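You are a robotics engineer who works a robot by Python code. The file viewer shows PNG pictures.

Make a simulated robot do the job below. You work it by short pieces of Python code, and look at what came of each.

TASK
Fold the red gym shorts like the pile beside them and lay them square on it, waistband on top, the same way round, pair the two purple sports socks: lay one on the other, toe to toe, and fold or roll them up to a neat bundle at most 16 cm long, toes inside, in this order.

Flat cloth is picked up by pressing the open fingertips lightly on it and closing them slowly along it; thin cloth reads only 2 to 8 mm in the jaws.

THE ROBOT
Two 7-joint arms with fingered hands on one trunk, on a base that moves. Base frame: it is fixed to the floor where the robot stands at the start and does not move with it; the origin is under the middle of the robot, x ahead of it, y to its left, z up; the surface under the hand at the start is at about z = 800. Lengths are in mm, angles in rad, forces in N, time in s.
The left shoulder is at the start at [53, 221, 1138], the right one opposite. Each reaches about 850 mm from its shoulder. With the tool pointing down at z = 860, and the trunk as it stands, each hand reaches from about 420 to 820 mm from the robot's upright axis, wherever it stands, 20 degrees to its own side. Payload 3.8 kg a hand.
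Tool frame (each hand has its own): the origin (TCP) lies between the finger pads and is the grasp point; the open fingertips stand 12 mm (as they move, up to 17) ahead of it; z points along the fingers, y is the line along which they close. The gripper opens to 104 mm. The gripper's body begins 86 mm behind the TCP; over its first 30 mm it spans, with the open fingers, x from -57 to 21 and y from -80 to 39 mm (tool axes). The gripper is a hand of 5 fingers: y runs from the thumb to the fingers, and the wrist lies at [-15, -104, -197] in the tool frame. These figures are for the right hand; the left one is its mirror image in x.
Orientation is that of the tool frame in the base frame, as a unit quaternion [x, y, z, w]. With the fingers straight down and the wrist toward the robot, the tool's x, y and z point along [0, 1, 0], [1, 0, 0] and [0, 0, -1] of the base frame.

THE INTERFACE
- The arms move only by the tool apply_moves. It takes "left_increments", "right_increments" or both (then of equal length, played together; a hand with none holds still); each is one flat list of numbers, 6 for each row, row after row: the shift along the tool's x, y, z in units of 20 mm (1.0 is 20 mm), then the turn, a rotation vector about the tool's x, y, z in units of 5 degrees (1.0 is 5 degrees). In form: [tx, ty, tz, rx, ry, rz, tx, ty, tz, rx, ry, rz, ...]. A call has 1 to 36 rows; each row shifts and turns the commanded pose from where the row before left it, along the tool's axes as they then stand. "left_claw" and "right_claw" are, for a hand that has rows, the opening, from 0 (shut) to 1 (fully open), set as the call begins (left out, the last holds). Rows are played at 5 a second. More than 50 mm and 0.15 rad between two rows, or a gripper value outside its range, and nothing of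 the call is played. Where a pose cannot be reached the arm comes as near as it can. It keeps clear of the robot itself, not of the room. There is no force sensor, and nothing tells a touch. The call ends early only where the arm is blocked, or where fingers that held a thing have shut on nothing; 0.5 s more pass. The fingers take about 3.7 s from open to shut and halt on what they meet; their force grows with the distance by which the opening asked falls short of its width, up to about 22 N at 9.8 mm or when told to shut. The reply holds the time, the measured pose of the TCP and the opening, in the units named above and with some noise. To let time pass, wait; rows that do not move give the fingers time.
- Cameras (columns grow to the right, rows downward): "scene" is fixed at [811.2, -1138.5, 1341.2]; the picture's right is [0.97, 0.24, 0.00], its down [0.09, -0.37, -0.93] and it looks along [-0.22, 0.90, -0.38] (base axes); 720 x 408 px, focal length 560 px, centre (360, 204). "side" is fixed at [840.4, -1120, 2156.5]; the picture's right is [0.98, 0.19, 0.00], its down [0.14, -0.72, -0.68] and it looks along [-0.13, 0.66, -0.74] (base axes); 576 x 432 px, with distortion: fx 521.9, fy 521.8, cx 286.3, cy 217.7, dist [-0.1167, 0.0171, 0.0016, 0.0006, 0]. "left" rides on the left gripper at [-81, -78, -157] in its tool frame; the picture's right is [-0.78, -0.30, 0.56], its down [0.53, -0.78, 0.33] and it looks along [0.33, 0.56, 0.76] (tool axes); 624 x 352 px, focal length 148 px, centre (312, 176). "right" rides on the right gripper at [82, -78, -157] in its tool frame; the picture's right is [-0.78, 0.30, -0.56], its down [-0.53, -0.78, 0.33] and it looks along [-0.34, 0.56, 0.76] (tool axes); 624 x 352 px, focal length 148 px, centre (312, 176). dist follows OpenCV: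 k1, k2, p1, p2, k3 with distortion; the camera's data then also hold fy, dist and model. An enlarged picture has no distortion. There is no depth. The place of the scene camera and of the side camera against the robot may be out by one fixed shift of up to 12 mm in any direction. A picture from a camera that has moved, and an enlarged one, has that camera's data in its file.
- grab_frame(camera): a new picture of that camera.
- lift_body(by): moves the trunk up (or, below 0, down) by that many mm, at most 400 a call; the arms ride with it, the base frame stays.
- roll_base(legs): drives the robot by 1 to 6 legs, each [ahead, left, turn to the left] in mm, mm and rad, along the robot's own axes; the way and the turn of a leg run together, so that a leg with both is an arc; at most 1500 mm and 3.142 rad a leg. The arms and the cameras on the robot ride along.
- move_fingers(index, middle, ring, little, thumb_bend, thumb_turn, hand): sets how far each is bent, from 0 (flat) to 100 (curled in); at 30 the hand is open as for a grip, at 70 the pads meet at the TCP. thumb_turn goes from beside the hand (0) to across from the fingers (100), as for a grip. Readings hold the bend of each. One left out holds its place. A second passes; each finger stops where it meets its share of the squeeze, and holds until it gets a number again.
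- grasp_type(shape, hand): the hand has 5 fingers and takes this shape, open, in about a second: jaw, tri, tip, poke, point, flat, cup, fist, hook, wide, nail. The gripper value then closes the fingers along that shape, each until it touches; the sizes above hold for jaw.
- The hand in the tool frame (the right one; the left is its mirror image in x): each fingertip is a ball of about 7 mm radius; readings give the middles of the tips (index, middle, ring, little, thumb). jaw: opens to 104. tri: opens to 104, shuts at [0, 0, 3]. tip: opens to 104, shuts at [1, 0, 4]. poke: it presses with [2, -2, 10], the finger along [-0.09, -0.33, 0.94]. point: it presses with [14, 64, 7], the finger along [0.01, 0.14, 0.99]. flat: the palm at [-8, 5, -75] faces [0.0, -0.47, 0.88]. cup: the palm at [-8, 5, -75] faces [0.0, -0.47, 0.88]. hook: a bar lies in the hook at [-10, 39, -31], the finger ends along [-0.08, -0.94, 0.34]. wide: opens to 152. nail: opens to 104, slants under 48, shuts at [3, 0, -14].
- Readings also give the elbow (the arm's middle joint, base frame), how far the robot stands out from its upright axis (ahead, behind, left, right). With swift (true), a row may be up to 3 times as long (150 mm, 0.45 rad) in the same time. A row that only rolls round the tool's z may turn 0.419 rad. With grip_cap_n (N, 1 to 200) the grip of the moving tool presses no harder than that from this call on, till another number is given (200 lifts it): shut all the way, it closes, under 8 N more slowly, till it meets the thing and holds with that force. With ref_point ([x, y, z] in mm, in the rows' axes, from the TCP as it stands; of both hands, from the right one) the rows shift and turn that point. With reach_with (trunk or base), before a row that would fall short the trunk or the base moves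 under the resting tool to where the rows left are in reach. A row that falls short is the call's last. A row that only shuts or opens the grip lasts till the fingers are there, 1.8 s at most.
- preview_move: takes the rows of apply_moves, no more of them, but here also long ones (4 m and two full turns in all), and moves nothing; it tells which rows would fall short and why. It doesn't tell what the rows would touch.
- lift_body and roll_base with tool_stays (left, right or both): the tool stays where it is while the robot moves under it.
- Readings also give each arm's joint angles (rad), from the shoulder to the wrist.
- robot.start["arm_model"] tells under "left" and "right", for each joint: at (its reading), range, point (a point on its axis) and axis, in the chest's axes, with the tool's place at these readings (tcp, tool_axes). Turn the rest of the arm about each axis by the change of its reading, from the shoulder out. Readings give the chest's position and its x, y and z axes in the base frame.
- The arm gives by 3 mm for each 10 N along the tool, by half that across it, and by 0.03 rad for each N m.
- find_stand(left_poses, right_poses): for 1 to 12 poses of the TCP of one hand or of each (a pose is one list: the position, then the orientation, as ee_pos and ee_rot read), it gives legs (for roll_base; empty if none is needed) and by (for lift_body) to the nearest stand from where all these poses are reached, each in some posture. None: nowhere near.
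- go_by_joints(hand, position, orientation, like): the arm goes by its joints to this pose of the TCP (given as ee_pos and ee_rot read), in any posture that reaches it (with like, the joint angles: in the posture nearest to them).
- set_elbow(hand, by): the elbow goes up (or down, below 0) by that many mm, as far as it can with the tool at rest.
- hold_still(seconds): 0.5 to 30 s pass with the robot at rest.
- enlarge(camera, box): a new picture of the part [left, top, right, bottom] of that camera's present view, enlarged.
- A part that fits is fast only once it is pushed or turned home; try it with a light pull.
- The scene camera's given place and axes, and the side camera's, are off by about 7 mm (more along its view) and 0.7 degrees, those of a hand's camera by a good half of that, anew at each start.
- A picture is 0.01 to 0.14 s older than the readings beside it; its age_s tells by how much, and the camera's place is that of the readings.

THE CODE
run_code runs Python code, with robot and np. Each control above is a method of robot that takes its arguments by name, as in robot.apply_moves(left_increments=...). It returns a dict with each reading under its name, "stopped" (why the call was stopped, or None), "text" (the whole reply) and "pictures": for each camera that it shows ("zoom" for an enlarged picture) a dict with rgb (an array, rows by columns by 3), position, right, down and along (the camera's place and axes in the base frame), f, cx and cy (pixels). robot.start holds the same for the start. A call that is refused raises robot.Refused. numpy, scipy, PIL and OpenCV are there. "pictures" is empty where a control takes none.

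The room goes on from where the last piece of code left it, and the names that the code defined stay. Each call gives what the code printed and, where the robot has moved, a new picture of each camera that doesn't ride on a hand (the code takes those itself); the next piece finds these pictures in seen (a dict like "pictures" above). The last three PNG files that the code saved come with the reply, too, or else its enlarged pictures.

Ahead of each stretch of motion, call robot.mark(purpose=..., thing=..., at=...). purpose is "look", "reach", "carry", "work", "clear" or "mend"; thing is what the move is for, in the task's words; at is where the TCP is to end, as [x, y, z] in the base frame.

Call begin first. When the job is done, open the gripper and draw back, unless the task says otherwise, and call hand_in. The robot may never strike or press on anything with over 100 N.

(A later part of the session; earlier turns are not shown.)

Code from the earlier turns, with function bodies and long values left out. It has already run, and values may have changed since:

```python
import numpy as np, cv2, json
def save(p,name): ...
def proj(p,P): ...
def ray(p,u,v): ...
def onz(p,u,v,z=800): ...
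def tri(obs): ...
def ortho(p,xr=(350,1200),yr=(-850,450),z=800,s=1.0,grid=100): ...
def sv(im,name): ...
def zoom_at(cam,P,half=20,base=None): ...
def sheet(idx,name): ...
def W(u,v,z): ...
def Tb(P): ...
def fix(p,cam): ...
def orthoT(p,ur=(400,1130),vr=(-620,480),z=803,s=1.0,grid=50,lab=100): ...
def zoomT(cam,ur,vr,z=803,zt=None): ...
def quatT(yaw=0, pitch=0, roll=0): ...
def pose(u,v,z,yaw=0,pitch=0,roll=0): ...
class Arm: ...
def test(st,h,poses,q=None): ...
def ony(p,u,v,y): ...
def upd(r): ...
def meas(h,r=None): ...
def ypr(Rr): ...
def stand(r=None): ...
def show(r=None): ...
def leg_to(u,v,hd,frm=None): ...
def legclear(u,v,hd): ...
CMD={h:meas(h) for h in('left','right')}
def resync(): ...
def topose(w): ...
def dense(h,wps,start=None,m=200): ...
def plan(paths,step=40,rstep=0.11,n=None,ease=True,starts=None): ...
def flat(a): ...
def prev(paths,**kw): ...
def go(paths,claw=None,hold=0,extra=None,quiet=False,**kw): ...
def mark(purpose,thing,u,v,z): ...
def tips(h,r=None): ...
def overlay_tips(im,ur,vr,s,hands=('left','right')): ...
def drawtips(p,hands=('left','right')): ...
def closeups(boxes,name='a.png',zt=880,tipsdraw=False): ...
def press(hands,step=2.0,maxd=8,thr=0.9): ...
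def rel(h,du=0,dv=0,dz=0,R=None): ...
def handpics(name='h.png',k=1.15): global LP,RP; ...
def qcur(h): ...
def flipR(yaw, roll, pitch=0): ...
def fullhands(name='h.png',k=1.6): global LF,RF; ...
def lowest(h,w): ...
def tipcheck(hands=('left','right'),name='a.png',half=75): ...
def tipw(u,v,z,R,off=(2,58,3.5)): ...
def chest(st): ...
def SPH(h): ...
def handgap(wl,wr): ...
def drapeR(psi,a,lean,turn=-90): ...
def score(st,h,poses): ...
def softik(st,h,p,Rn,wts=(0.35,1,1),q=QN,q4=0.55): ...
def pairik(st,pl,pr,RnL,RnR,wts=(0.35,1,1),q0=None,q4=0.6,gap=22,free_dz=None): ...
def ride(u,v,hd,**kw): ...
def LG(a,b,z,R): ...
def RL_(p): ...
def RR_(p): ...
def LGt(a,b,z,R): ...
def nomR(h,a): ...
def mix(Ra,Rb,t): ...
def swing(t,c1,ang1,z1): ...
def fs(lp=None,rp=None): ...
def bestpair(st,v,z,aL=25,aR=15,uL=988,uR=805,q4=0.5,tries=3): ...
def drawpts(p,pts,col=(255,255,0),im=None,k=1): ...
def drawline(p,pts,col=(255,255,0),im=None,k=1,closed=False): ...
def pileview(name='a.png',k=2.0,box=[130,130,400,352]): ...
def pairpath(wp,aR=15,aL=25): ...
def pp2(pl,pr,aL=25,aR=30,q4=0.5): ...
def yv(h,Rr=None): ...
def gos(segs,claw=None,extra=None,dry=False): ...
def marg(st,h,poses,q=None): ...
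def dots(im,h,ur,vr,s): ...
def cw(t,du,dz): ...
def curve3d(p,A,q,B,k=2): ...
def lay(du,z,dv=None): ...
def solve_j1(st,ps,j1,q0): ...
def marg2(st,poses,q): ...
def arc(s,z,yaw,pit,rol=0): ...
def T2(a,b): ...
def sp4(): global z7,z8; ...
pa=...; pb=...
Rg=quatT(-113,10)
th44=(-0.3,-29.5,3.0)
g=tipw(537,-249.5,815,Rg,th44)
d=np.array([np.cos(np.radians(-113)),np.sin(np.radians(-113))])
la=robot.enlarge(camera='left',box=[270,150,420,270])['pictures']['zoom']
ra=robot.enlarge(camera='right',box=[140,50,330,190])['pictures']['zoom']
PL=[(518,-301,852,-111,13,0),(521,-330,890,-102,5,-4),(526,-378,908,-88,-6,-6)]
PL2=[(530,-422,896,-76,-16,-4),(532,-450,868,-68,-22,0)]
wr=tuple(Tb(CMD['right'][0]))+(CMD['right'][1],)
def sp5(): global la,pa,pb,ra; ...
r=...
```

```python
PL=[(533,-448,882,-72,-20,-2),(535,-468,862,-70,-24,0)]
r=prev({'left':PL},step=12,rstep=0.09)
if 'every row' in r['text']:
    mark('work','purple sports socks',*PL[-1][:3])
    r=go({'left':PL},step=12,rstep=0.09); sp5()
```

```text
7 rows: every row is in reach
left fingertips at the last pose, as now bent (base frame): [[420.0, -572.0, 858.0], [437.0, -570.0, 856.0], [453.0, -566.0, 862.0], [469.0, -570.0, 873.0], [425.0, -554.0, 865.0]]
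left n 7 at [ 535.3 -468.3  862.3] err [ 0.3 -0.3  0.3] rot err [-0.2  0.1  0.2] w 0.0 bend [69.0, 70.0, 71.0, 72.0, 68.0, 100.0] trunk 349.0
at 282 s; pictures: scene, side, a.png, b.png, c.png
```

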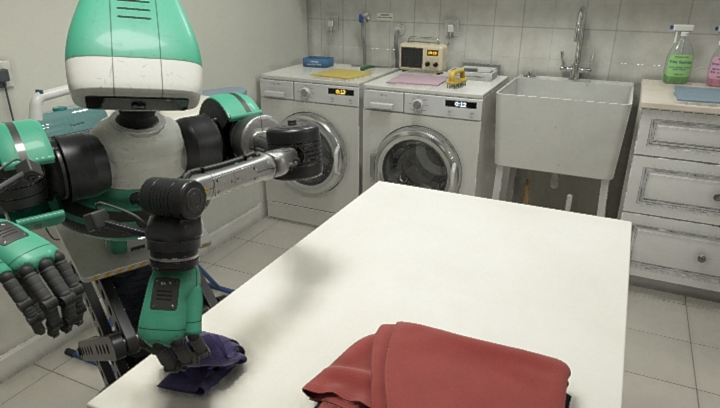

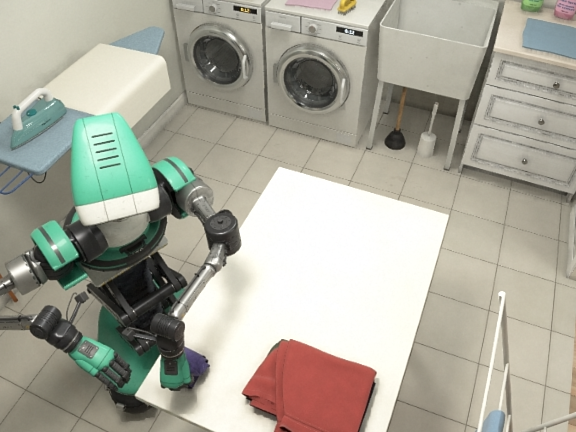

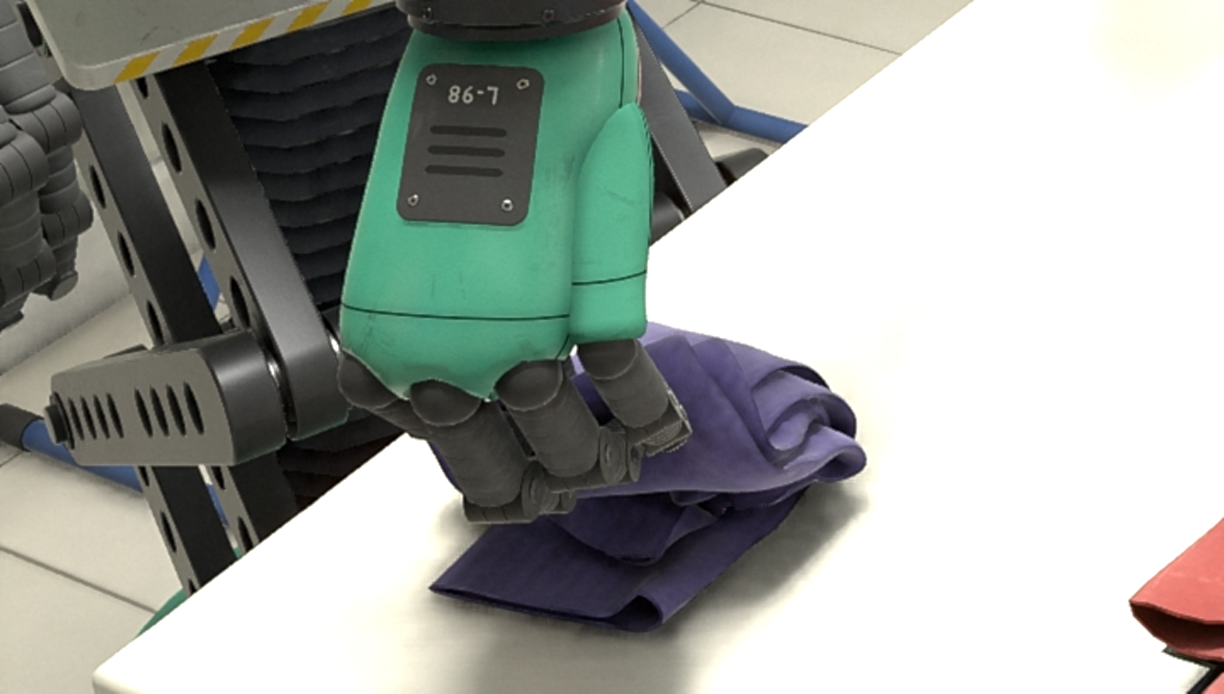

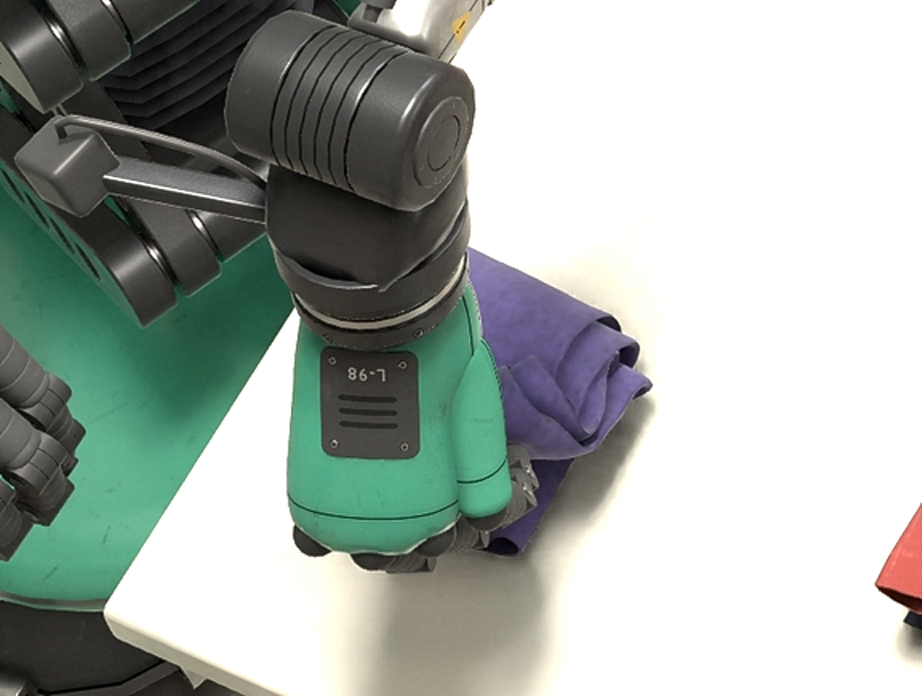

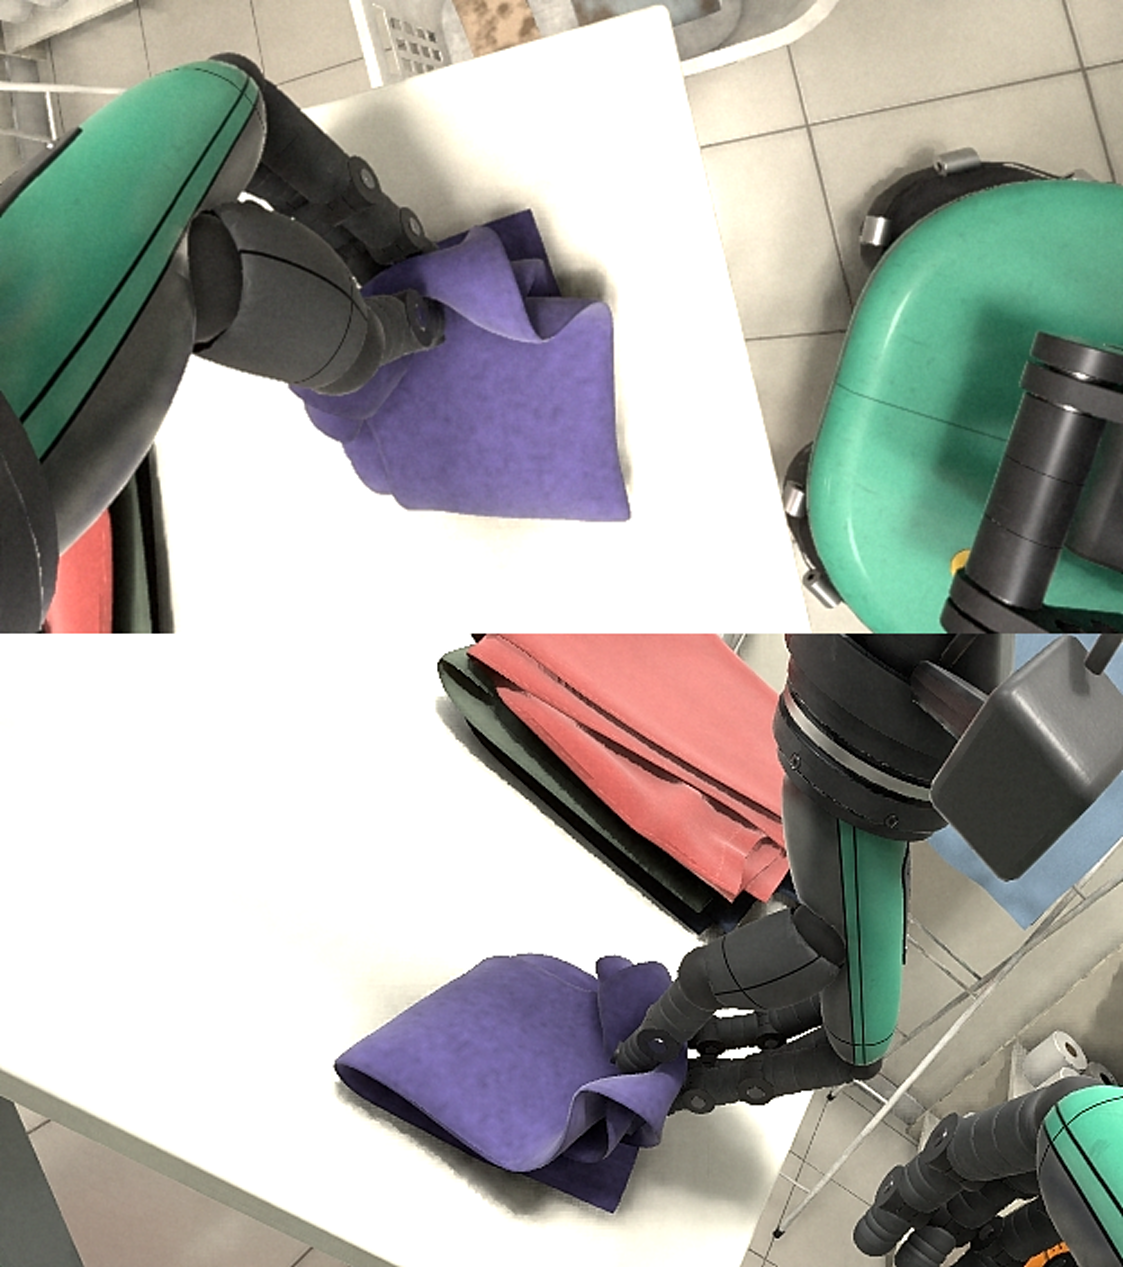

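```python
A=orthoT(la,(450,620),(-520,-340),820,5.0,10,20); dots(A,'left',(450,620),(-520,-340),5); sv(A,'a.png')
def T3(a,b): 
    X,e=tri([(la,a[0]/1.8,a[1]/1.8),(ra,b[0]/1.8,(b[1]-633.6)/1.8)]); return Tb(X).round(),round(e[0],1)
print('hinge near',T3((629,518),(336,1067)))
print('heel bend',T3((611,310),(520,1170)))
print('lip corner',T3((537,338),(578,1090)))
print('lip front',T3((490,230),(658,1140)))
print('cuff corner',T3((531,210),(611,1212)))
print('lip far',T3((345,440),(600,960)))
print('hinge far',Tb(tri([(pa,866/1.7,458/1.7),(pb,652/1.6,385/1.6)])[0]).round(),Tb(tri([(pa,828/1.7,385/1.7),(pb,620/1.6,325/1.6)])[0]).round())
```

```text
hinge near (array([ 486., -373.,  813.]), np.float64(1.6))
heel bend (array([ 475., -449.,  831.]), np.float64(0.4))
lip corner (array([ 493., -451.,  868.]), np.float64(0.3))
lip front (array([ 502., -484.,  858.]), np.float64(1.2))
cuff corner (array([ 499., -487.,  802.]), np.float64(1.1))
lip far (array([ 562., -425.,  867.]), np.float64(0.4))
hinge far [ 593. -399.  817.] [ 573. -387.  830.]
at 282 s; pictures: a.png
```

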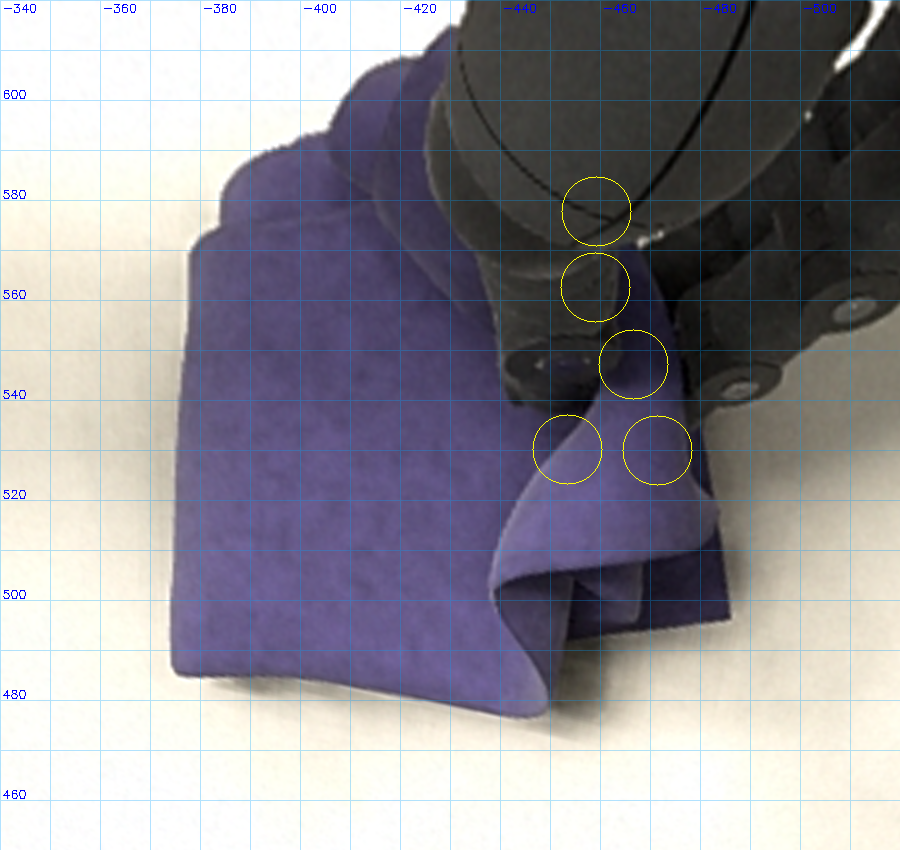

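```python
go({'left':[(536,-475,852,-70,-24,0)]},n=3,ease=False)
mark('clear','purple sports socks',538,-465,905)
segs=[({'left':[(536,-476,853,-70,-22,0)]},dict(n=6,ease=False)),({'left':[(537,-474,875,-72,-16,0),(538,-462,908,-76,-4,0)]},dict(n=6))]
r=gos(segs,claw={'left':0.42}); sp5()
```

```text
left n 3 at [ 535.5 -475.5  852.2] err [-0.5 -0.5  0.2] rot err [-0.2  0.1  0.2] w 0.0 bend [69.0, 70.0, 71.0, 72.0, 68.0, 100.0] trunk 349.0
left n 12 at [ 538.  -463.2  908.6] err [-0.  -1.2  0.6] rot err [ 0.1  0.2 -0.2] w 44.7 bend [53.0, 53.0, 53.0, 53.0, 52.0, 100.0] trunk 349.0
at 286 s; pictures: scene, side, a.png, b.png, c.png
```

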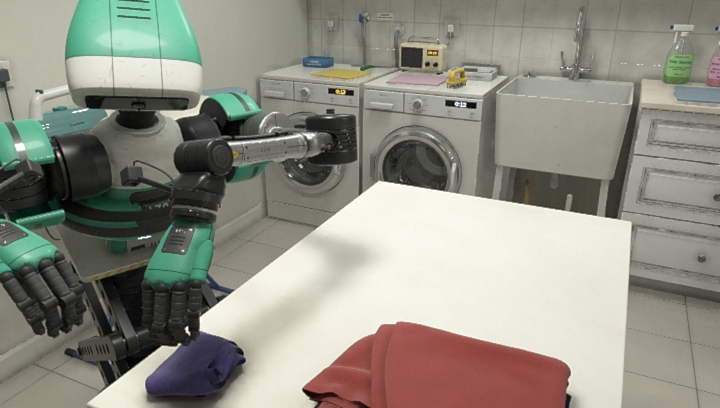

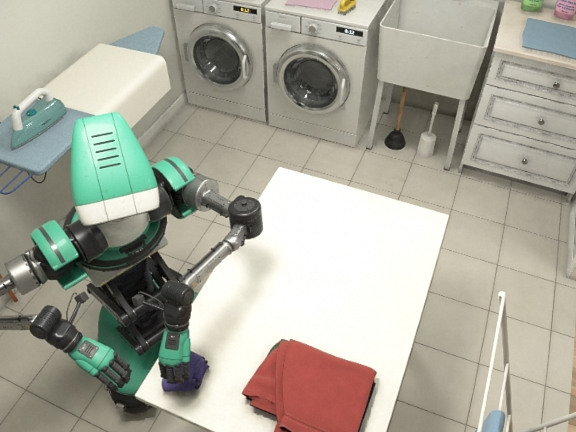

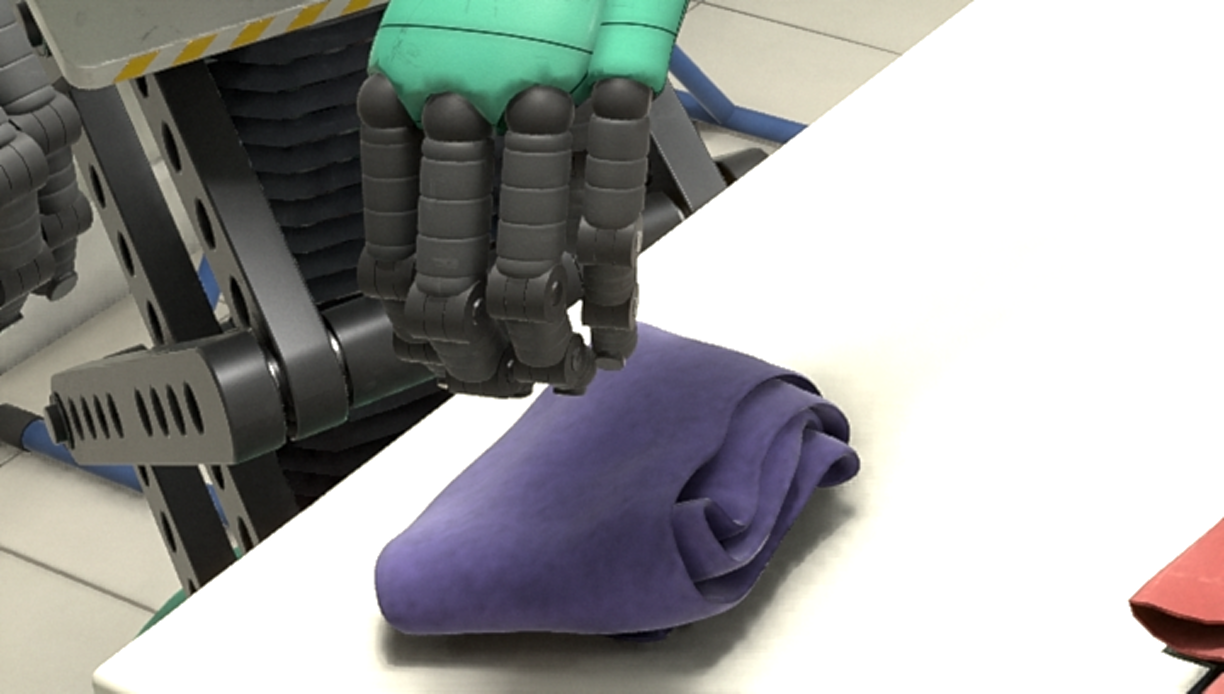

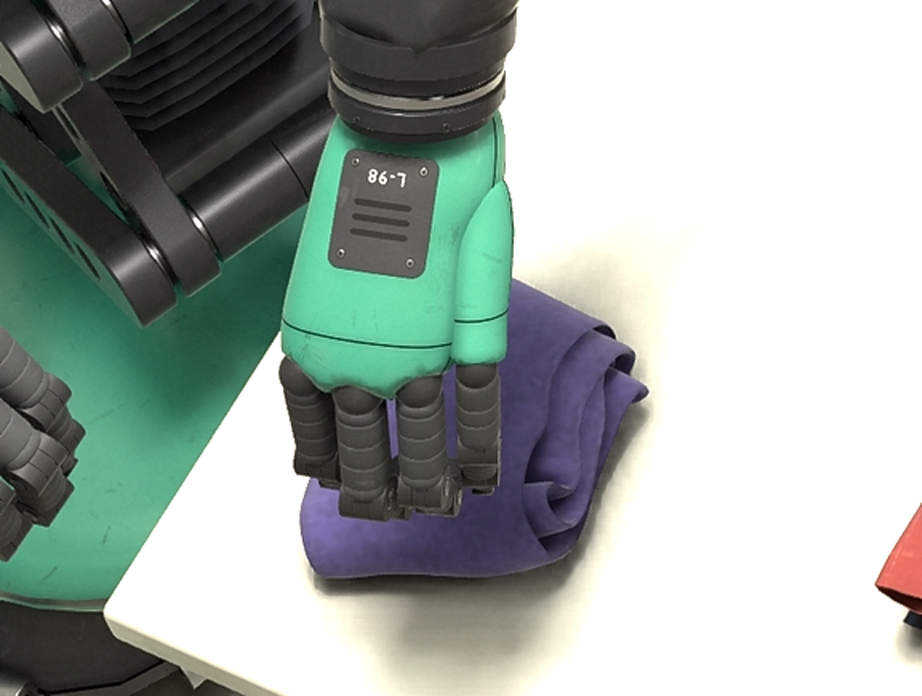

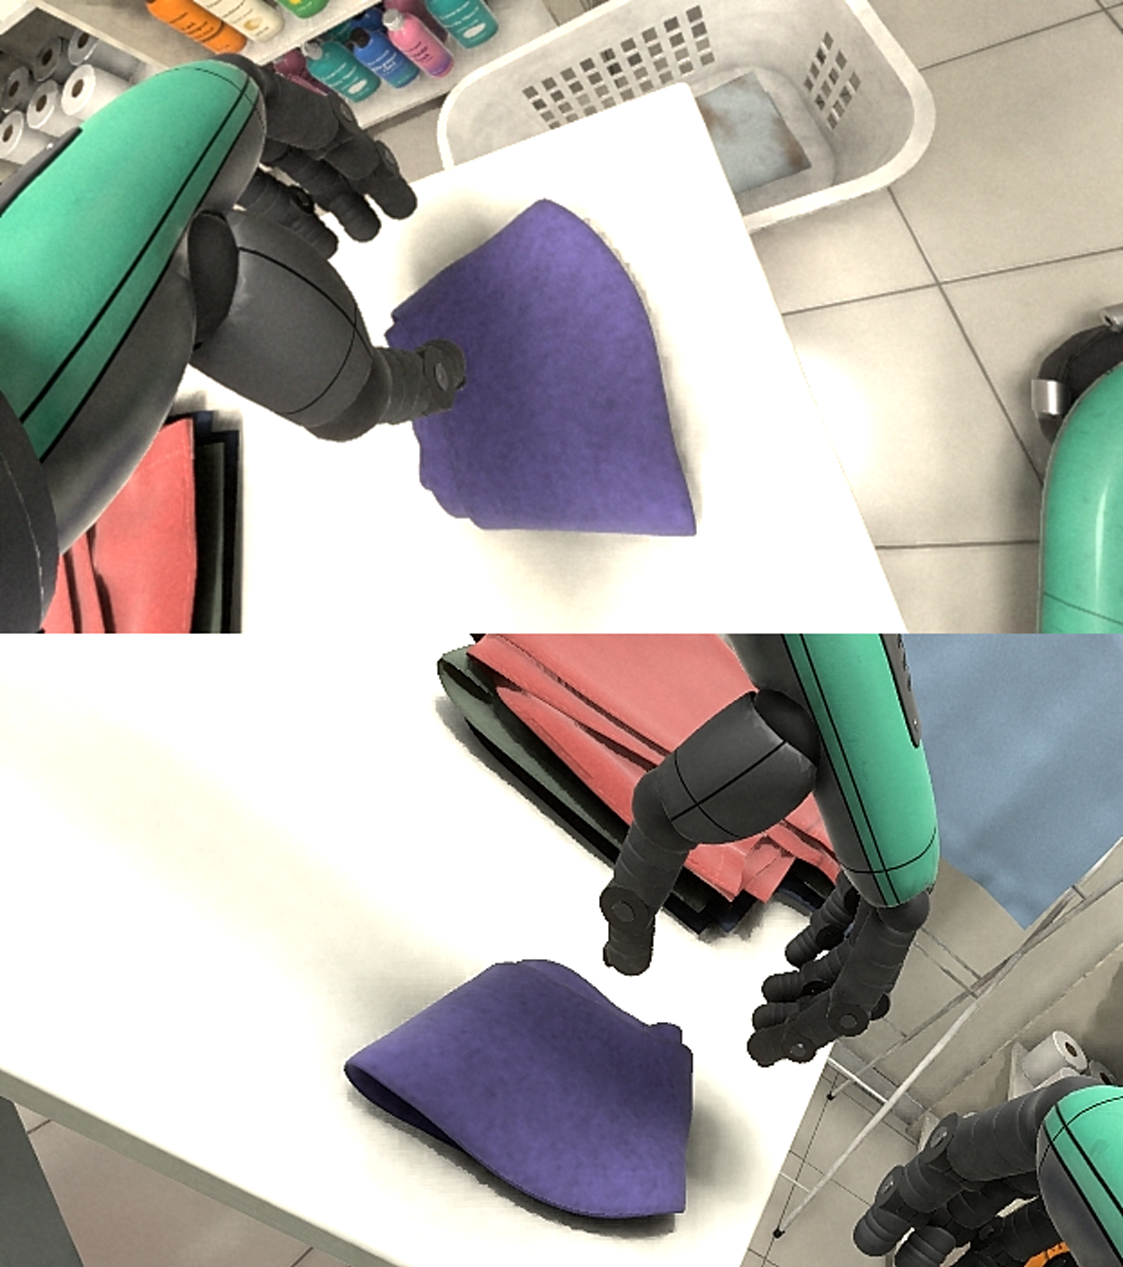

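```python
def T4(a,b): 
    X,e=tri([(pa,a[0]/1.7,a[1]/1.7),(pb,b[0]/1.6,b[1]/1.6)]); return Tb(X).round(),round(e[0],1)
print('hinge near',T3((695,533),(346,1070)))
print('long corner',T3((545,200),(683,1210)), T4((385,625),(315,574)))
print('short corner',T3((392,318),(690,1055)))
print('far pts',T4((859,462),(648,393)),T4((849,430),(634,357)),T4((815,385),(612,328)),T4((735,603),(565,557)),T4((672,508),(522,487)))
A=orthoT(la,(450,620),(-540,-350),820,4.0,10,20); B=orthoT(pb,(450,620),(-540,-350),820,4.0,10,20); sv(np.hstack([A,B]),'a.png')
zs=zoomT('scene',(530,600),(-500,-375),800,845); sv(cv2.resize(np.clip(zs['rgb']*1.6,0,255).astype(np.uint8),None,fx=1.8,fy=1.8,interpolation=cv2.INTER_CUBIC),'b.png')
```

```text
hinge near (array([ 488., -376.,  809.]), np.float64(0.8))
long corner (array([ 508., -512.,  817.]), np.float64(1.6)) (array([ 510., -514.,  811.]), np.float64(0.5))
short corner (array([ 596., -477.,  820.]), np.float64(1.2))
far pts (array([ 594., -403.,  818.]), np.float64(0.2)) (array([ 581., -392.,  819.]), np.float64(0.3)) (array([ 571., -390.,  831.]), np.float64(1.3)) (array([ 599., -473.,  820.]), np.float64(2.6)) (array([ 574., -463.,  838.]), np.float64(0.2))
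at 286 s; pictures: a.png, b.png
```

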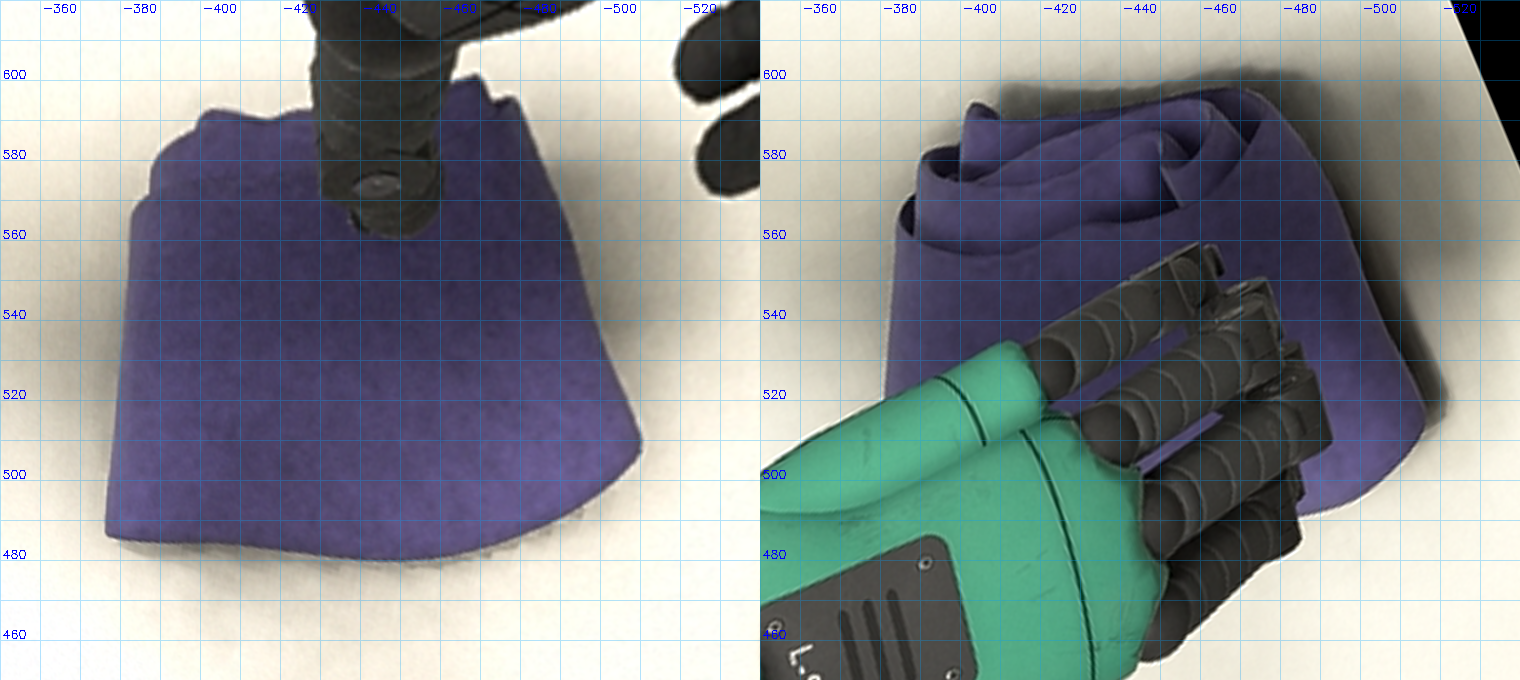

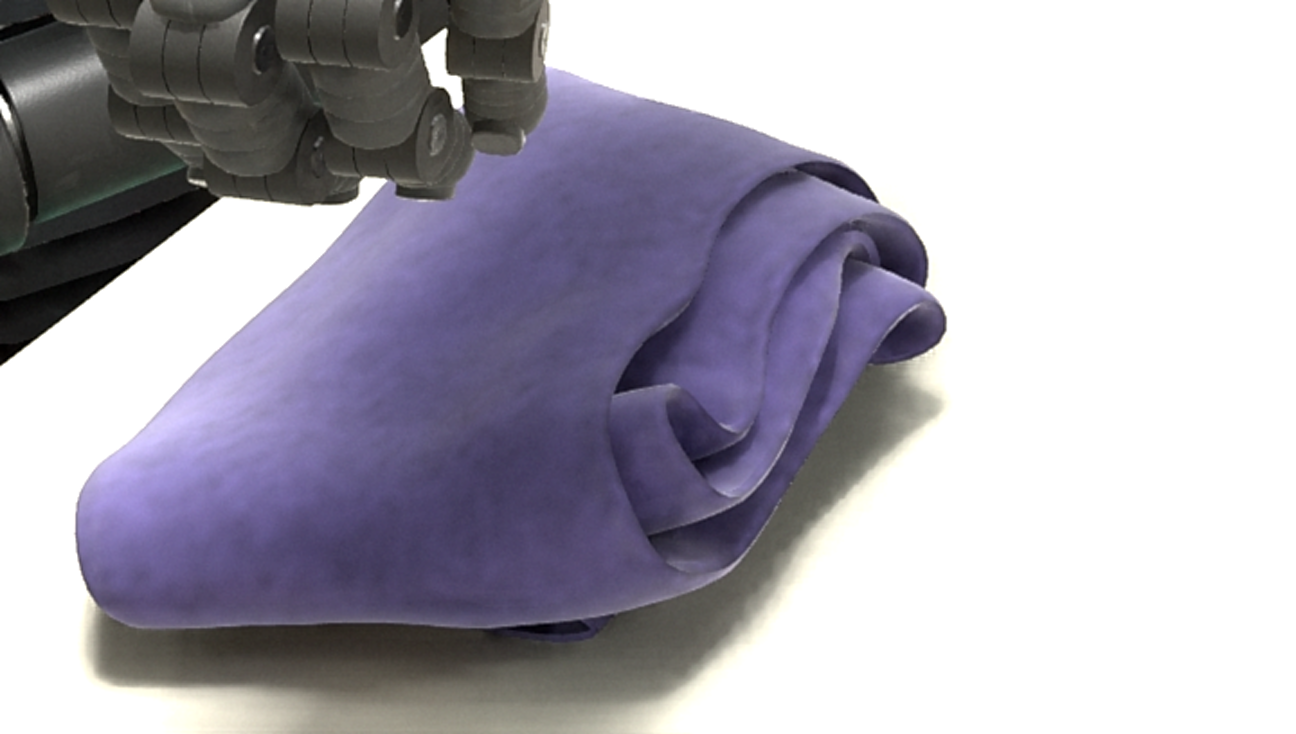

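```python
PL=[(530,-430,960,-74,2,0),(520,-240,1020,-55,12,0)]
r=prev({'left':PL},step=42,rstep=0.12)
if 'every row' in r['text']:
    mark('clear','purple sports socks',520,-240,1020)
    r=go({'left':PL},claw={'left':0.8},step=42,rstep=0.12); show()
pb=zoomT('side',(450,1060),(-540,-220),800,860); pa=zoomT('scene',(450,1060),(-540,-220),800,860)
sv(np.vstack([cv2.resize(pb['rgb'],None,fx=2.25,fy=2.25,interpolation=cv2.INTER_CUBIC)[:,:1296],cv2.resize(pa['rgb'],None,fx=1.8,fy=1.8,interpolation=cv2.INTER_CUBIC)]),'a.png')
LF=robot.grab_frame(camera='left')['pictures']['left']; RF=robot.grab_frame(camera='right')['pictures']['right']
sv(cv2.resize(np.vstack([LF['rgb'],RF['rgb']]),None,fx=1.8,fy=1.8,interpolation=cv2.INTER_CUBIC),'h.png')
pc=zoomT('side',(460,620),(-530,-360),800,850); A=orthoT(pc,(450,620),(-540,-350),820,4.0,10,20); sv(A,'b.png')
```

```text
9 rows: every row is in reach
left fingertips at the last pose, as now bent (base frame): [[464.0, -372.0, 1023.0], [480.0, -366.0, 1023.0], [495.0, -359.0, 1027.0], [508.0, -352.0, 1039.0], [447.0, -317.0, 1012.0]]
left n 9 at [ 519.6 -239.8 1019.8] err [-0.4  0.2 -0.2] rot err [-0.2  0.   0.1] w 83.1 bend [38.0, 38.0, 38.0, 40.0, 38.0, 98.0] trunk 349.0
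t 288.1 stand [  94.1 -118.7  -25.2] trunk [-107.0, 349.0] chest [117.0, -171.1, 1022.9]
left [ 519.6 -239.8 1019.8] ypr [-54.9  12.2  -0.1] w 83.1 q [ 2.27  1.04 -1.26  2.36  1.51 -1.31  0.92] elb [ 521.  190. 1083.]
right [ 420.3 -554.5  934.1] ypr [0.  9.8 0. ] w 51.0 q [ 1.8   1.65 -1.14  2.32  1.59 -1.03  0.31] elb [ -28. -627. 1023.]
at 288 s; pictures: scene, side, a.png, h.png, b.png
```

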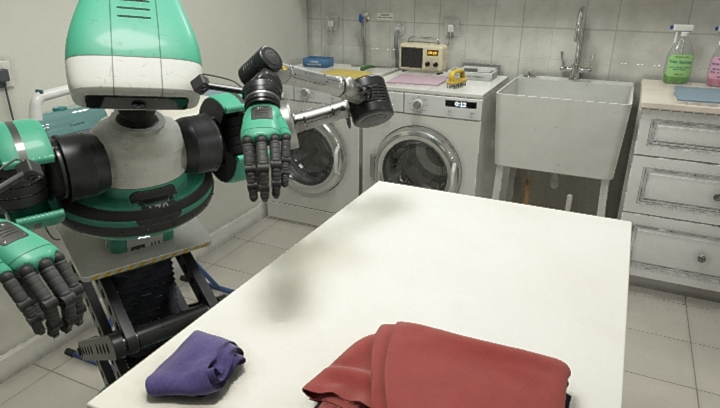

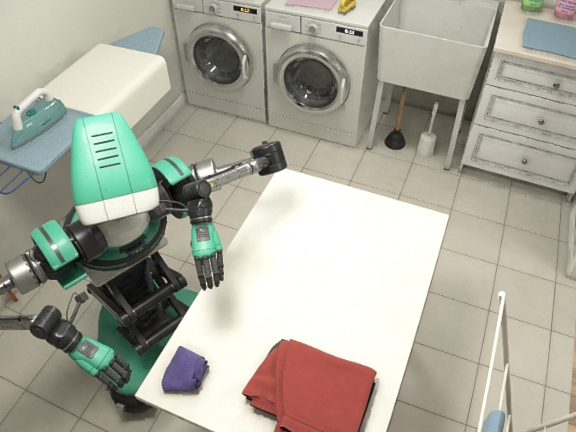

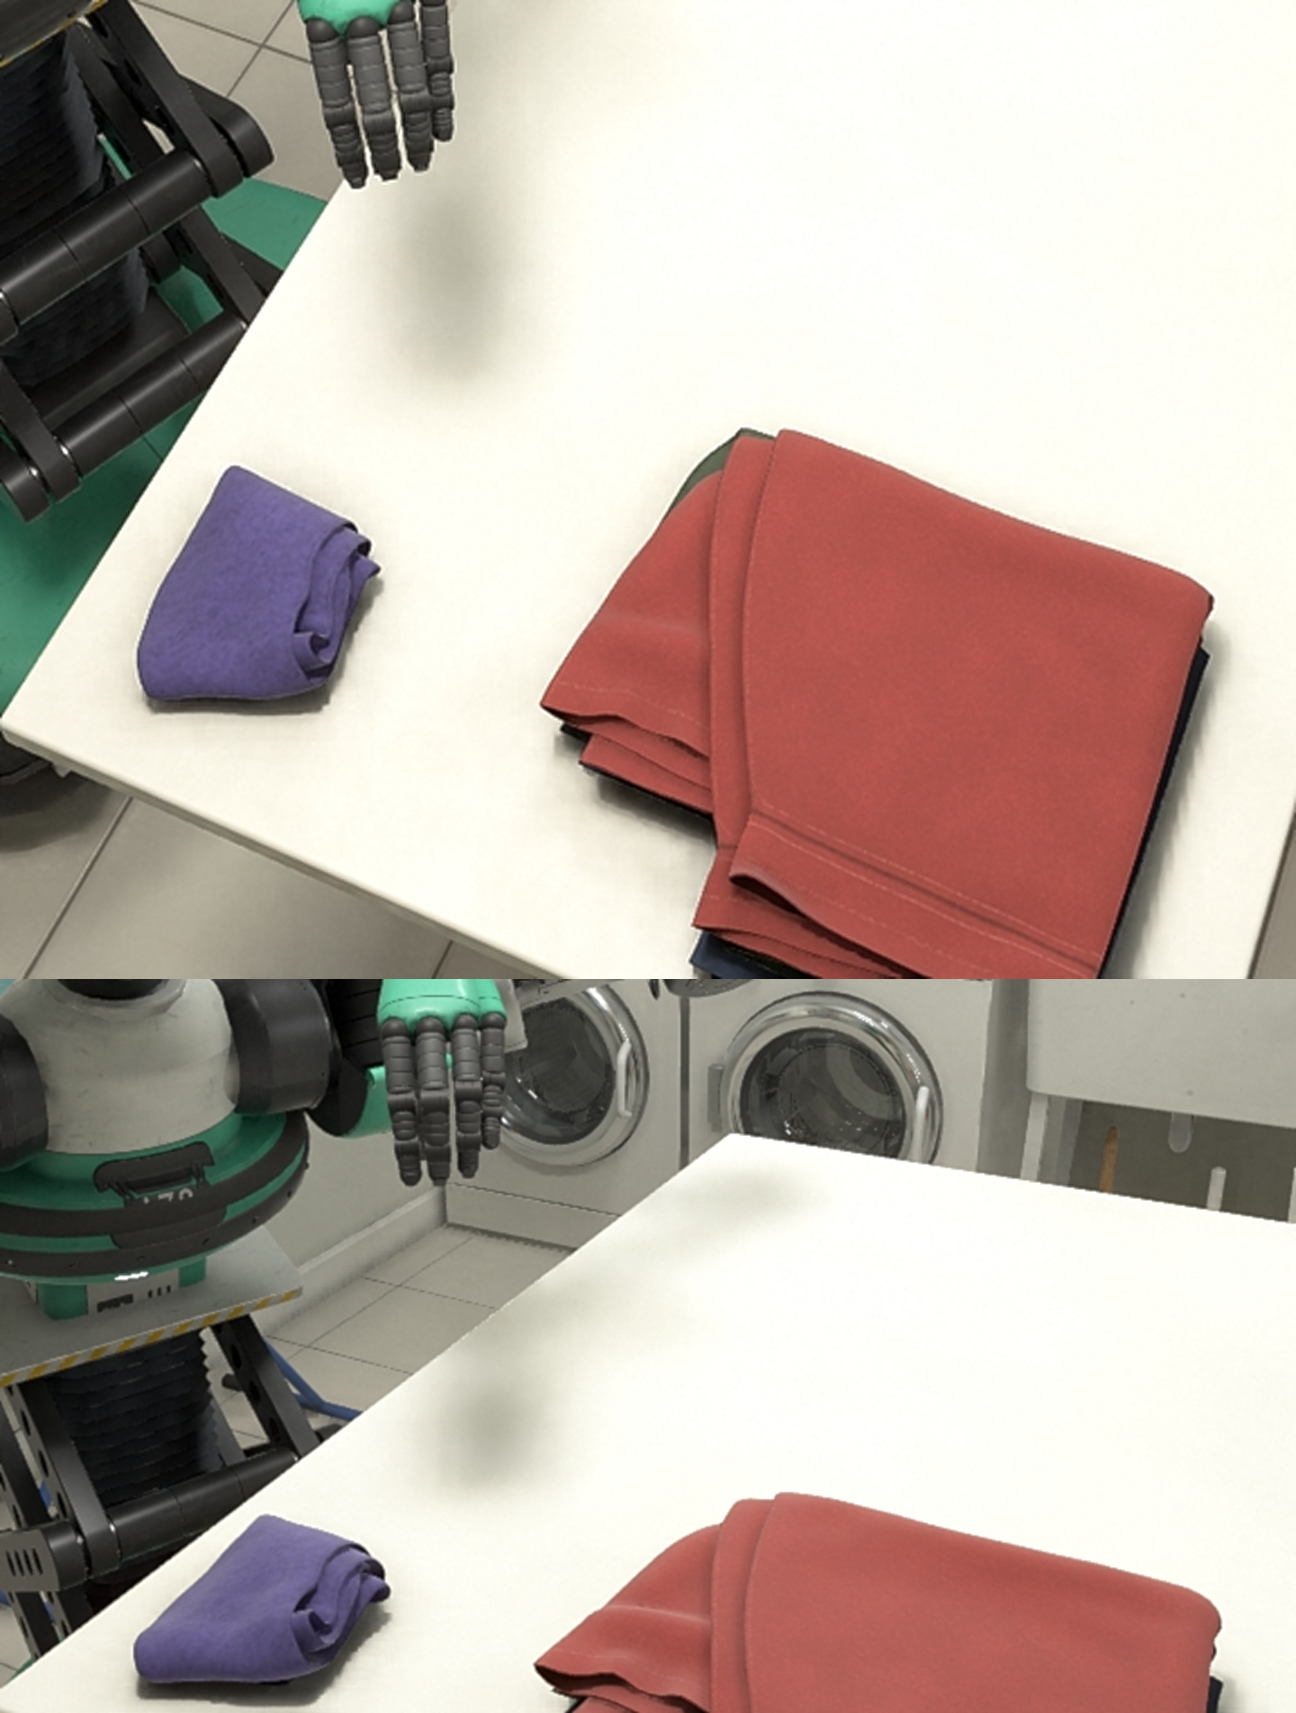

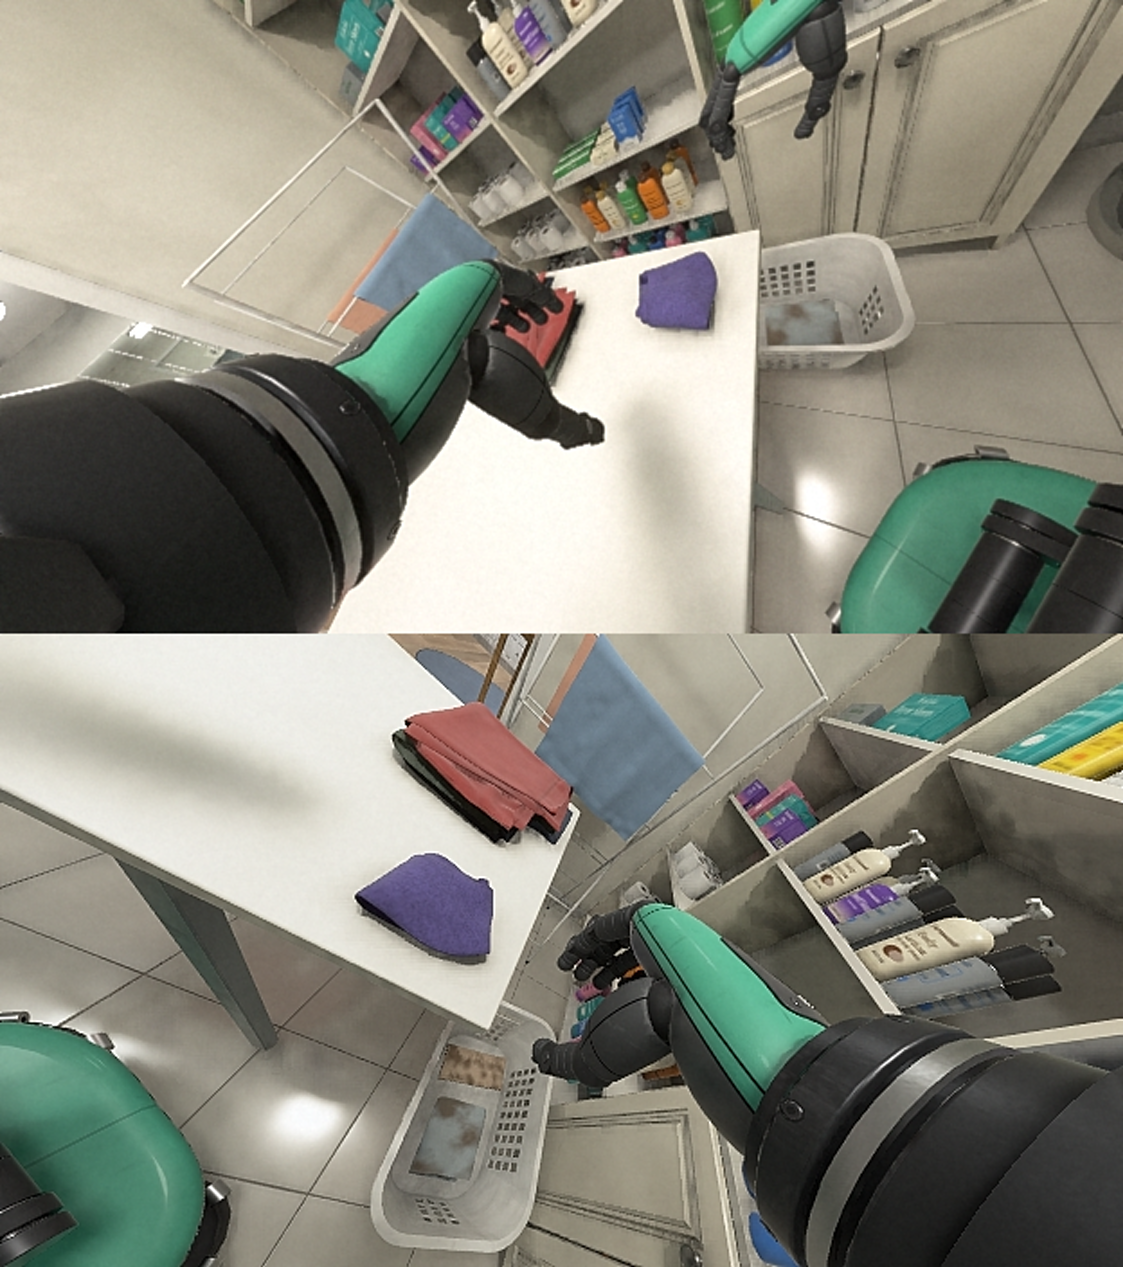

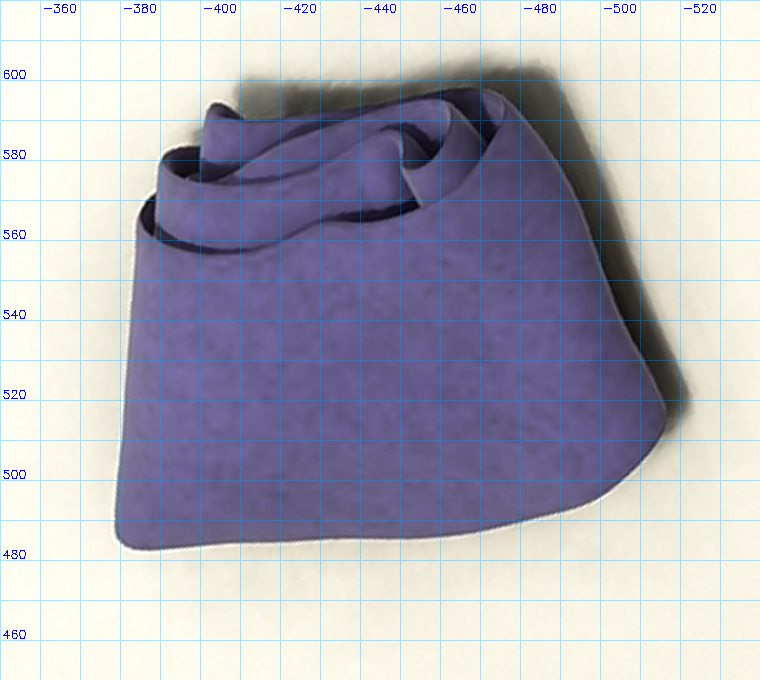

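Request:
hand_in()

```text
Handed in.
```

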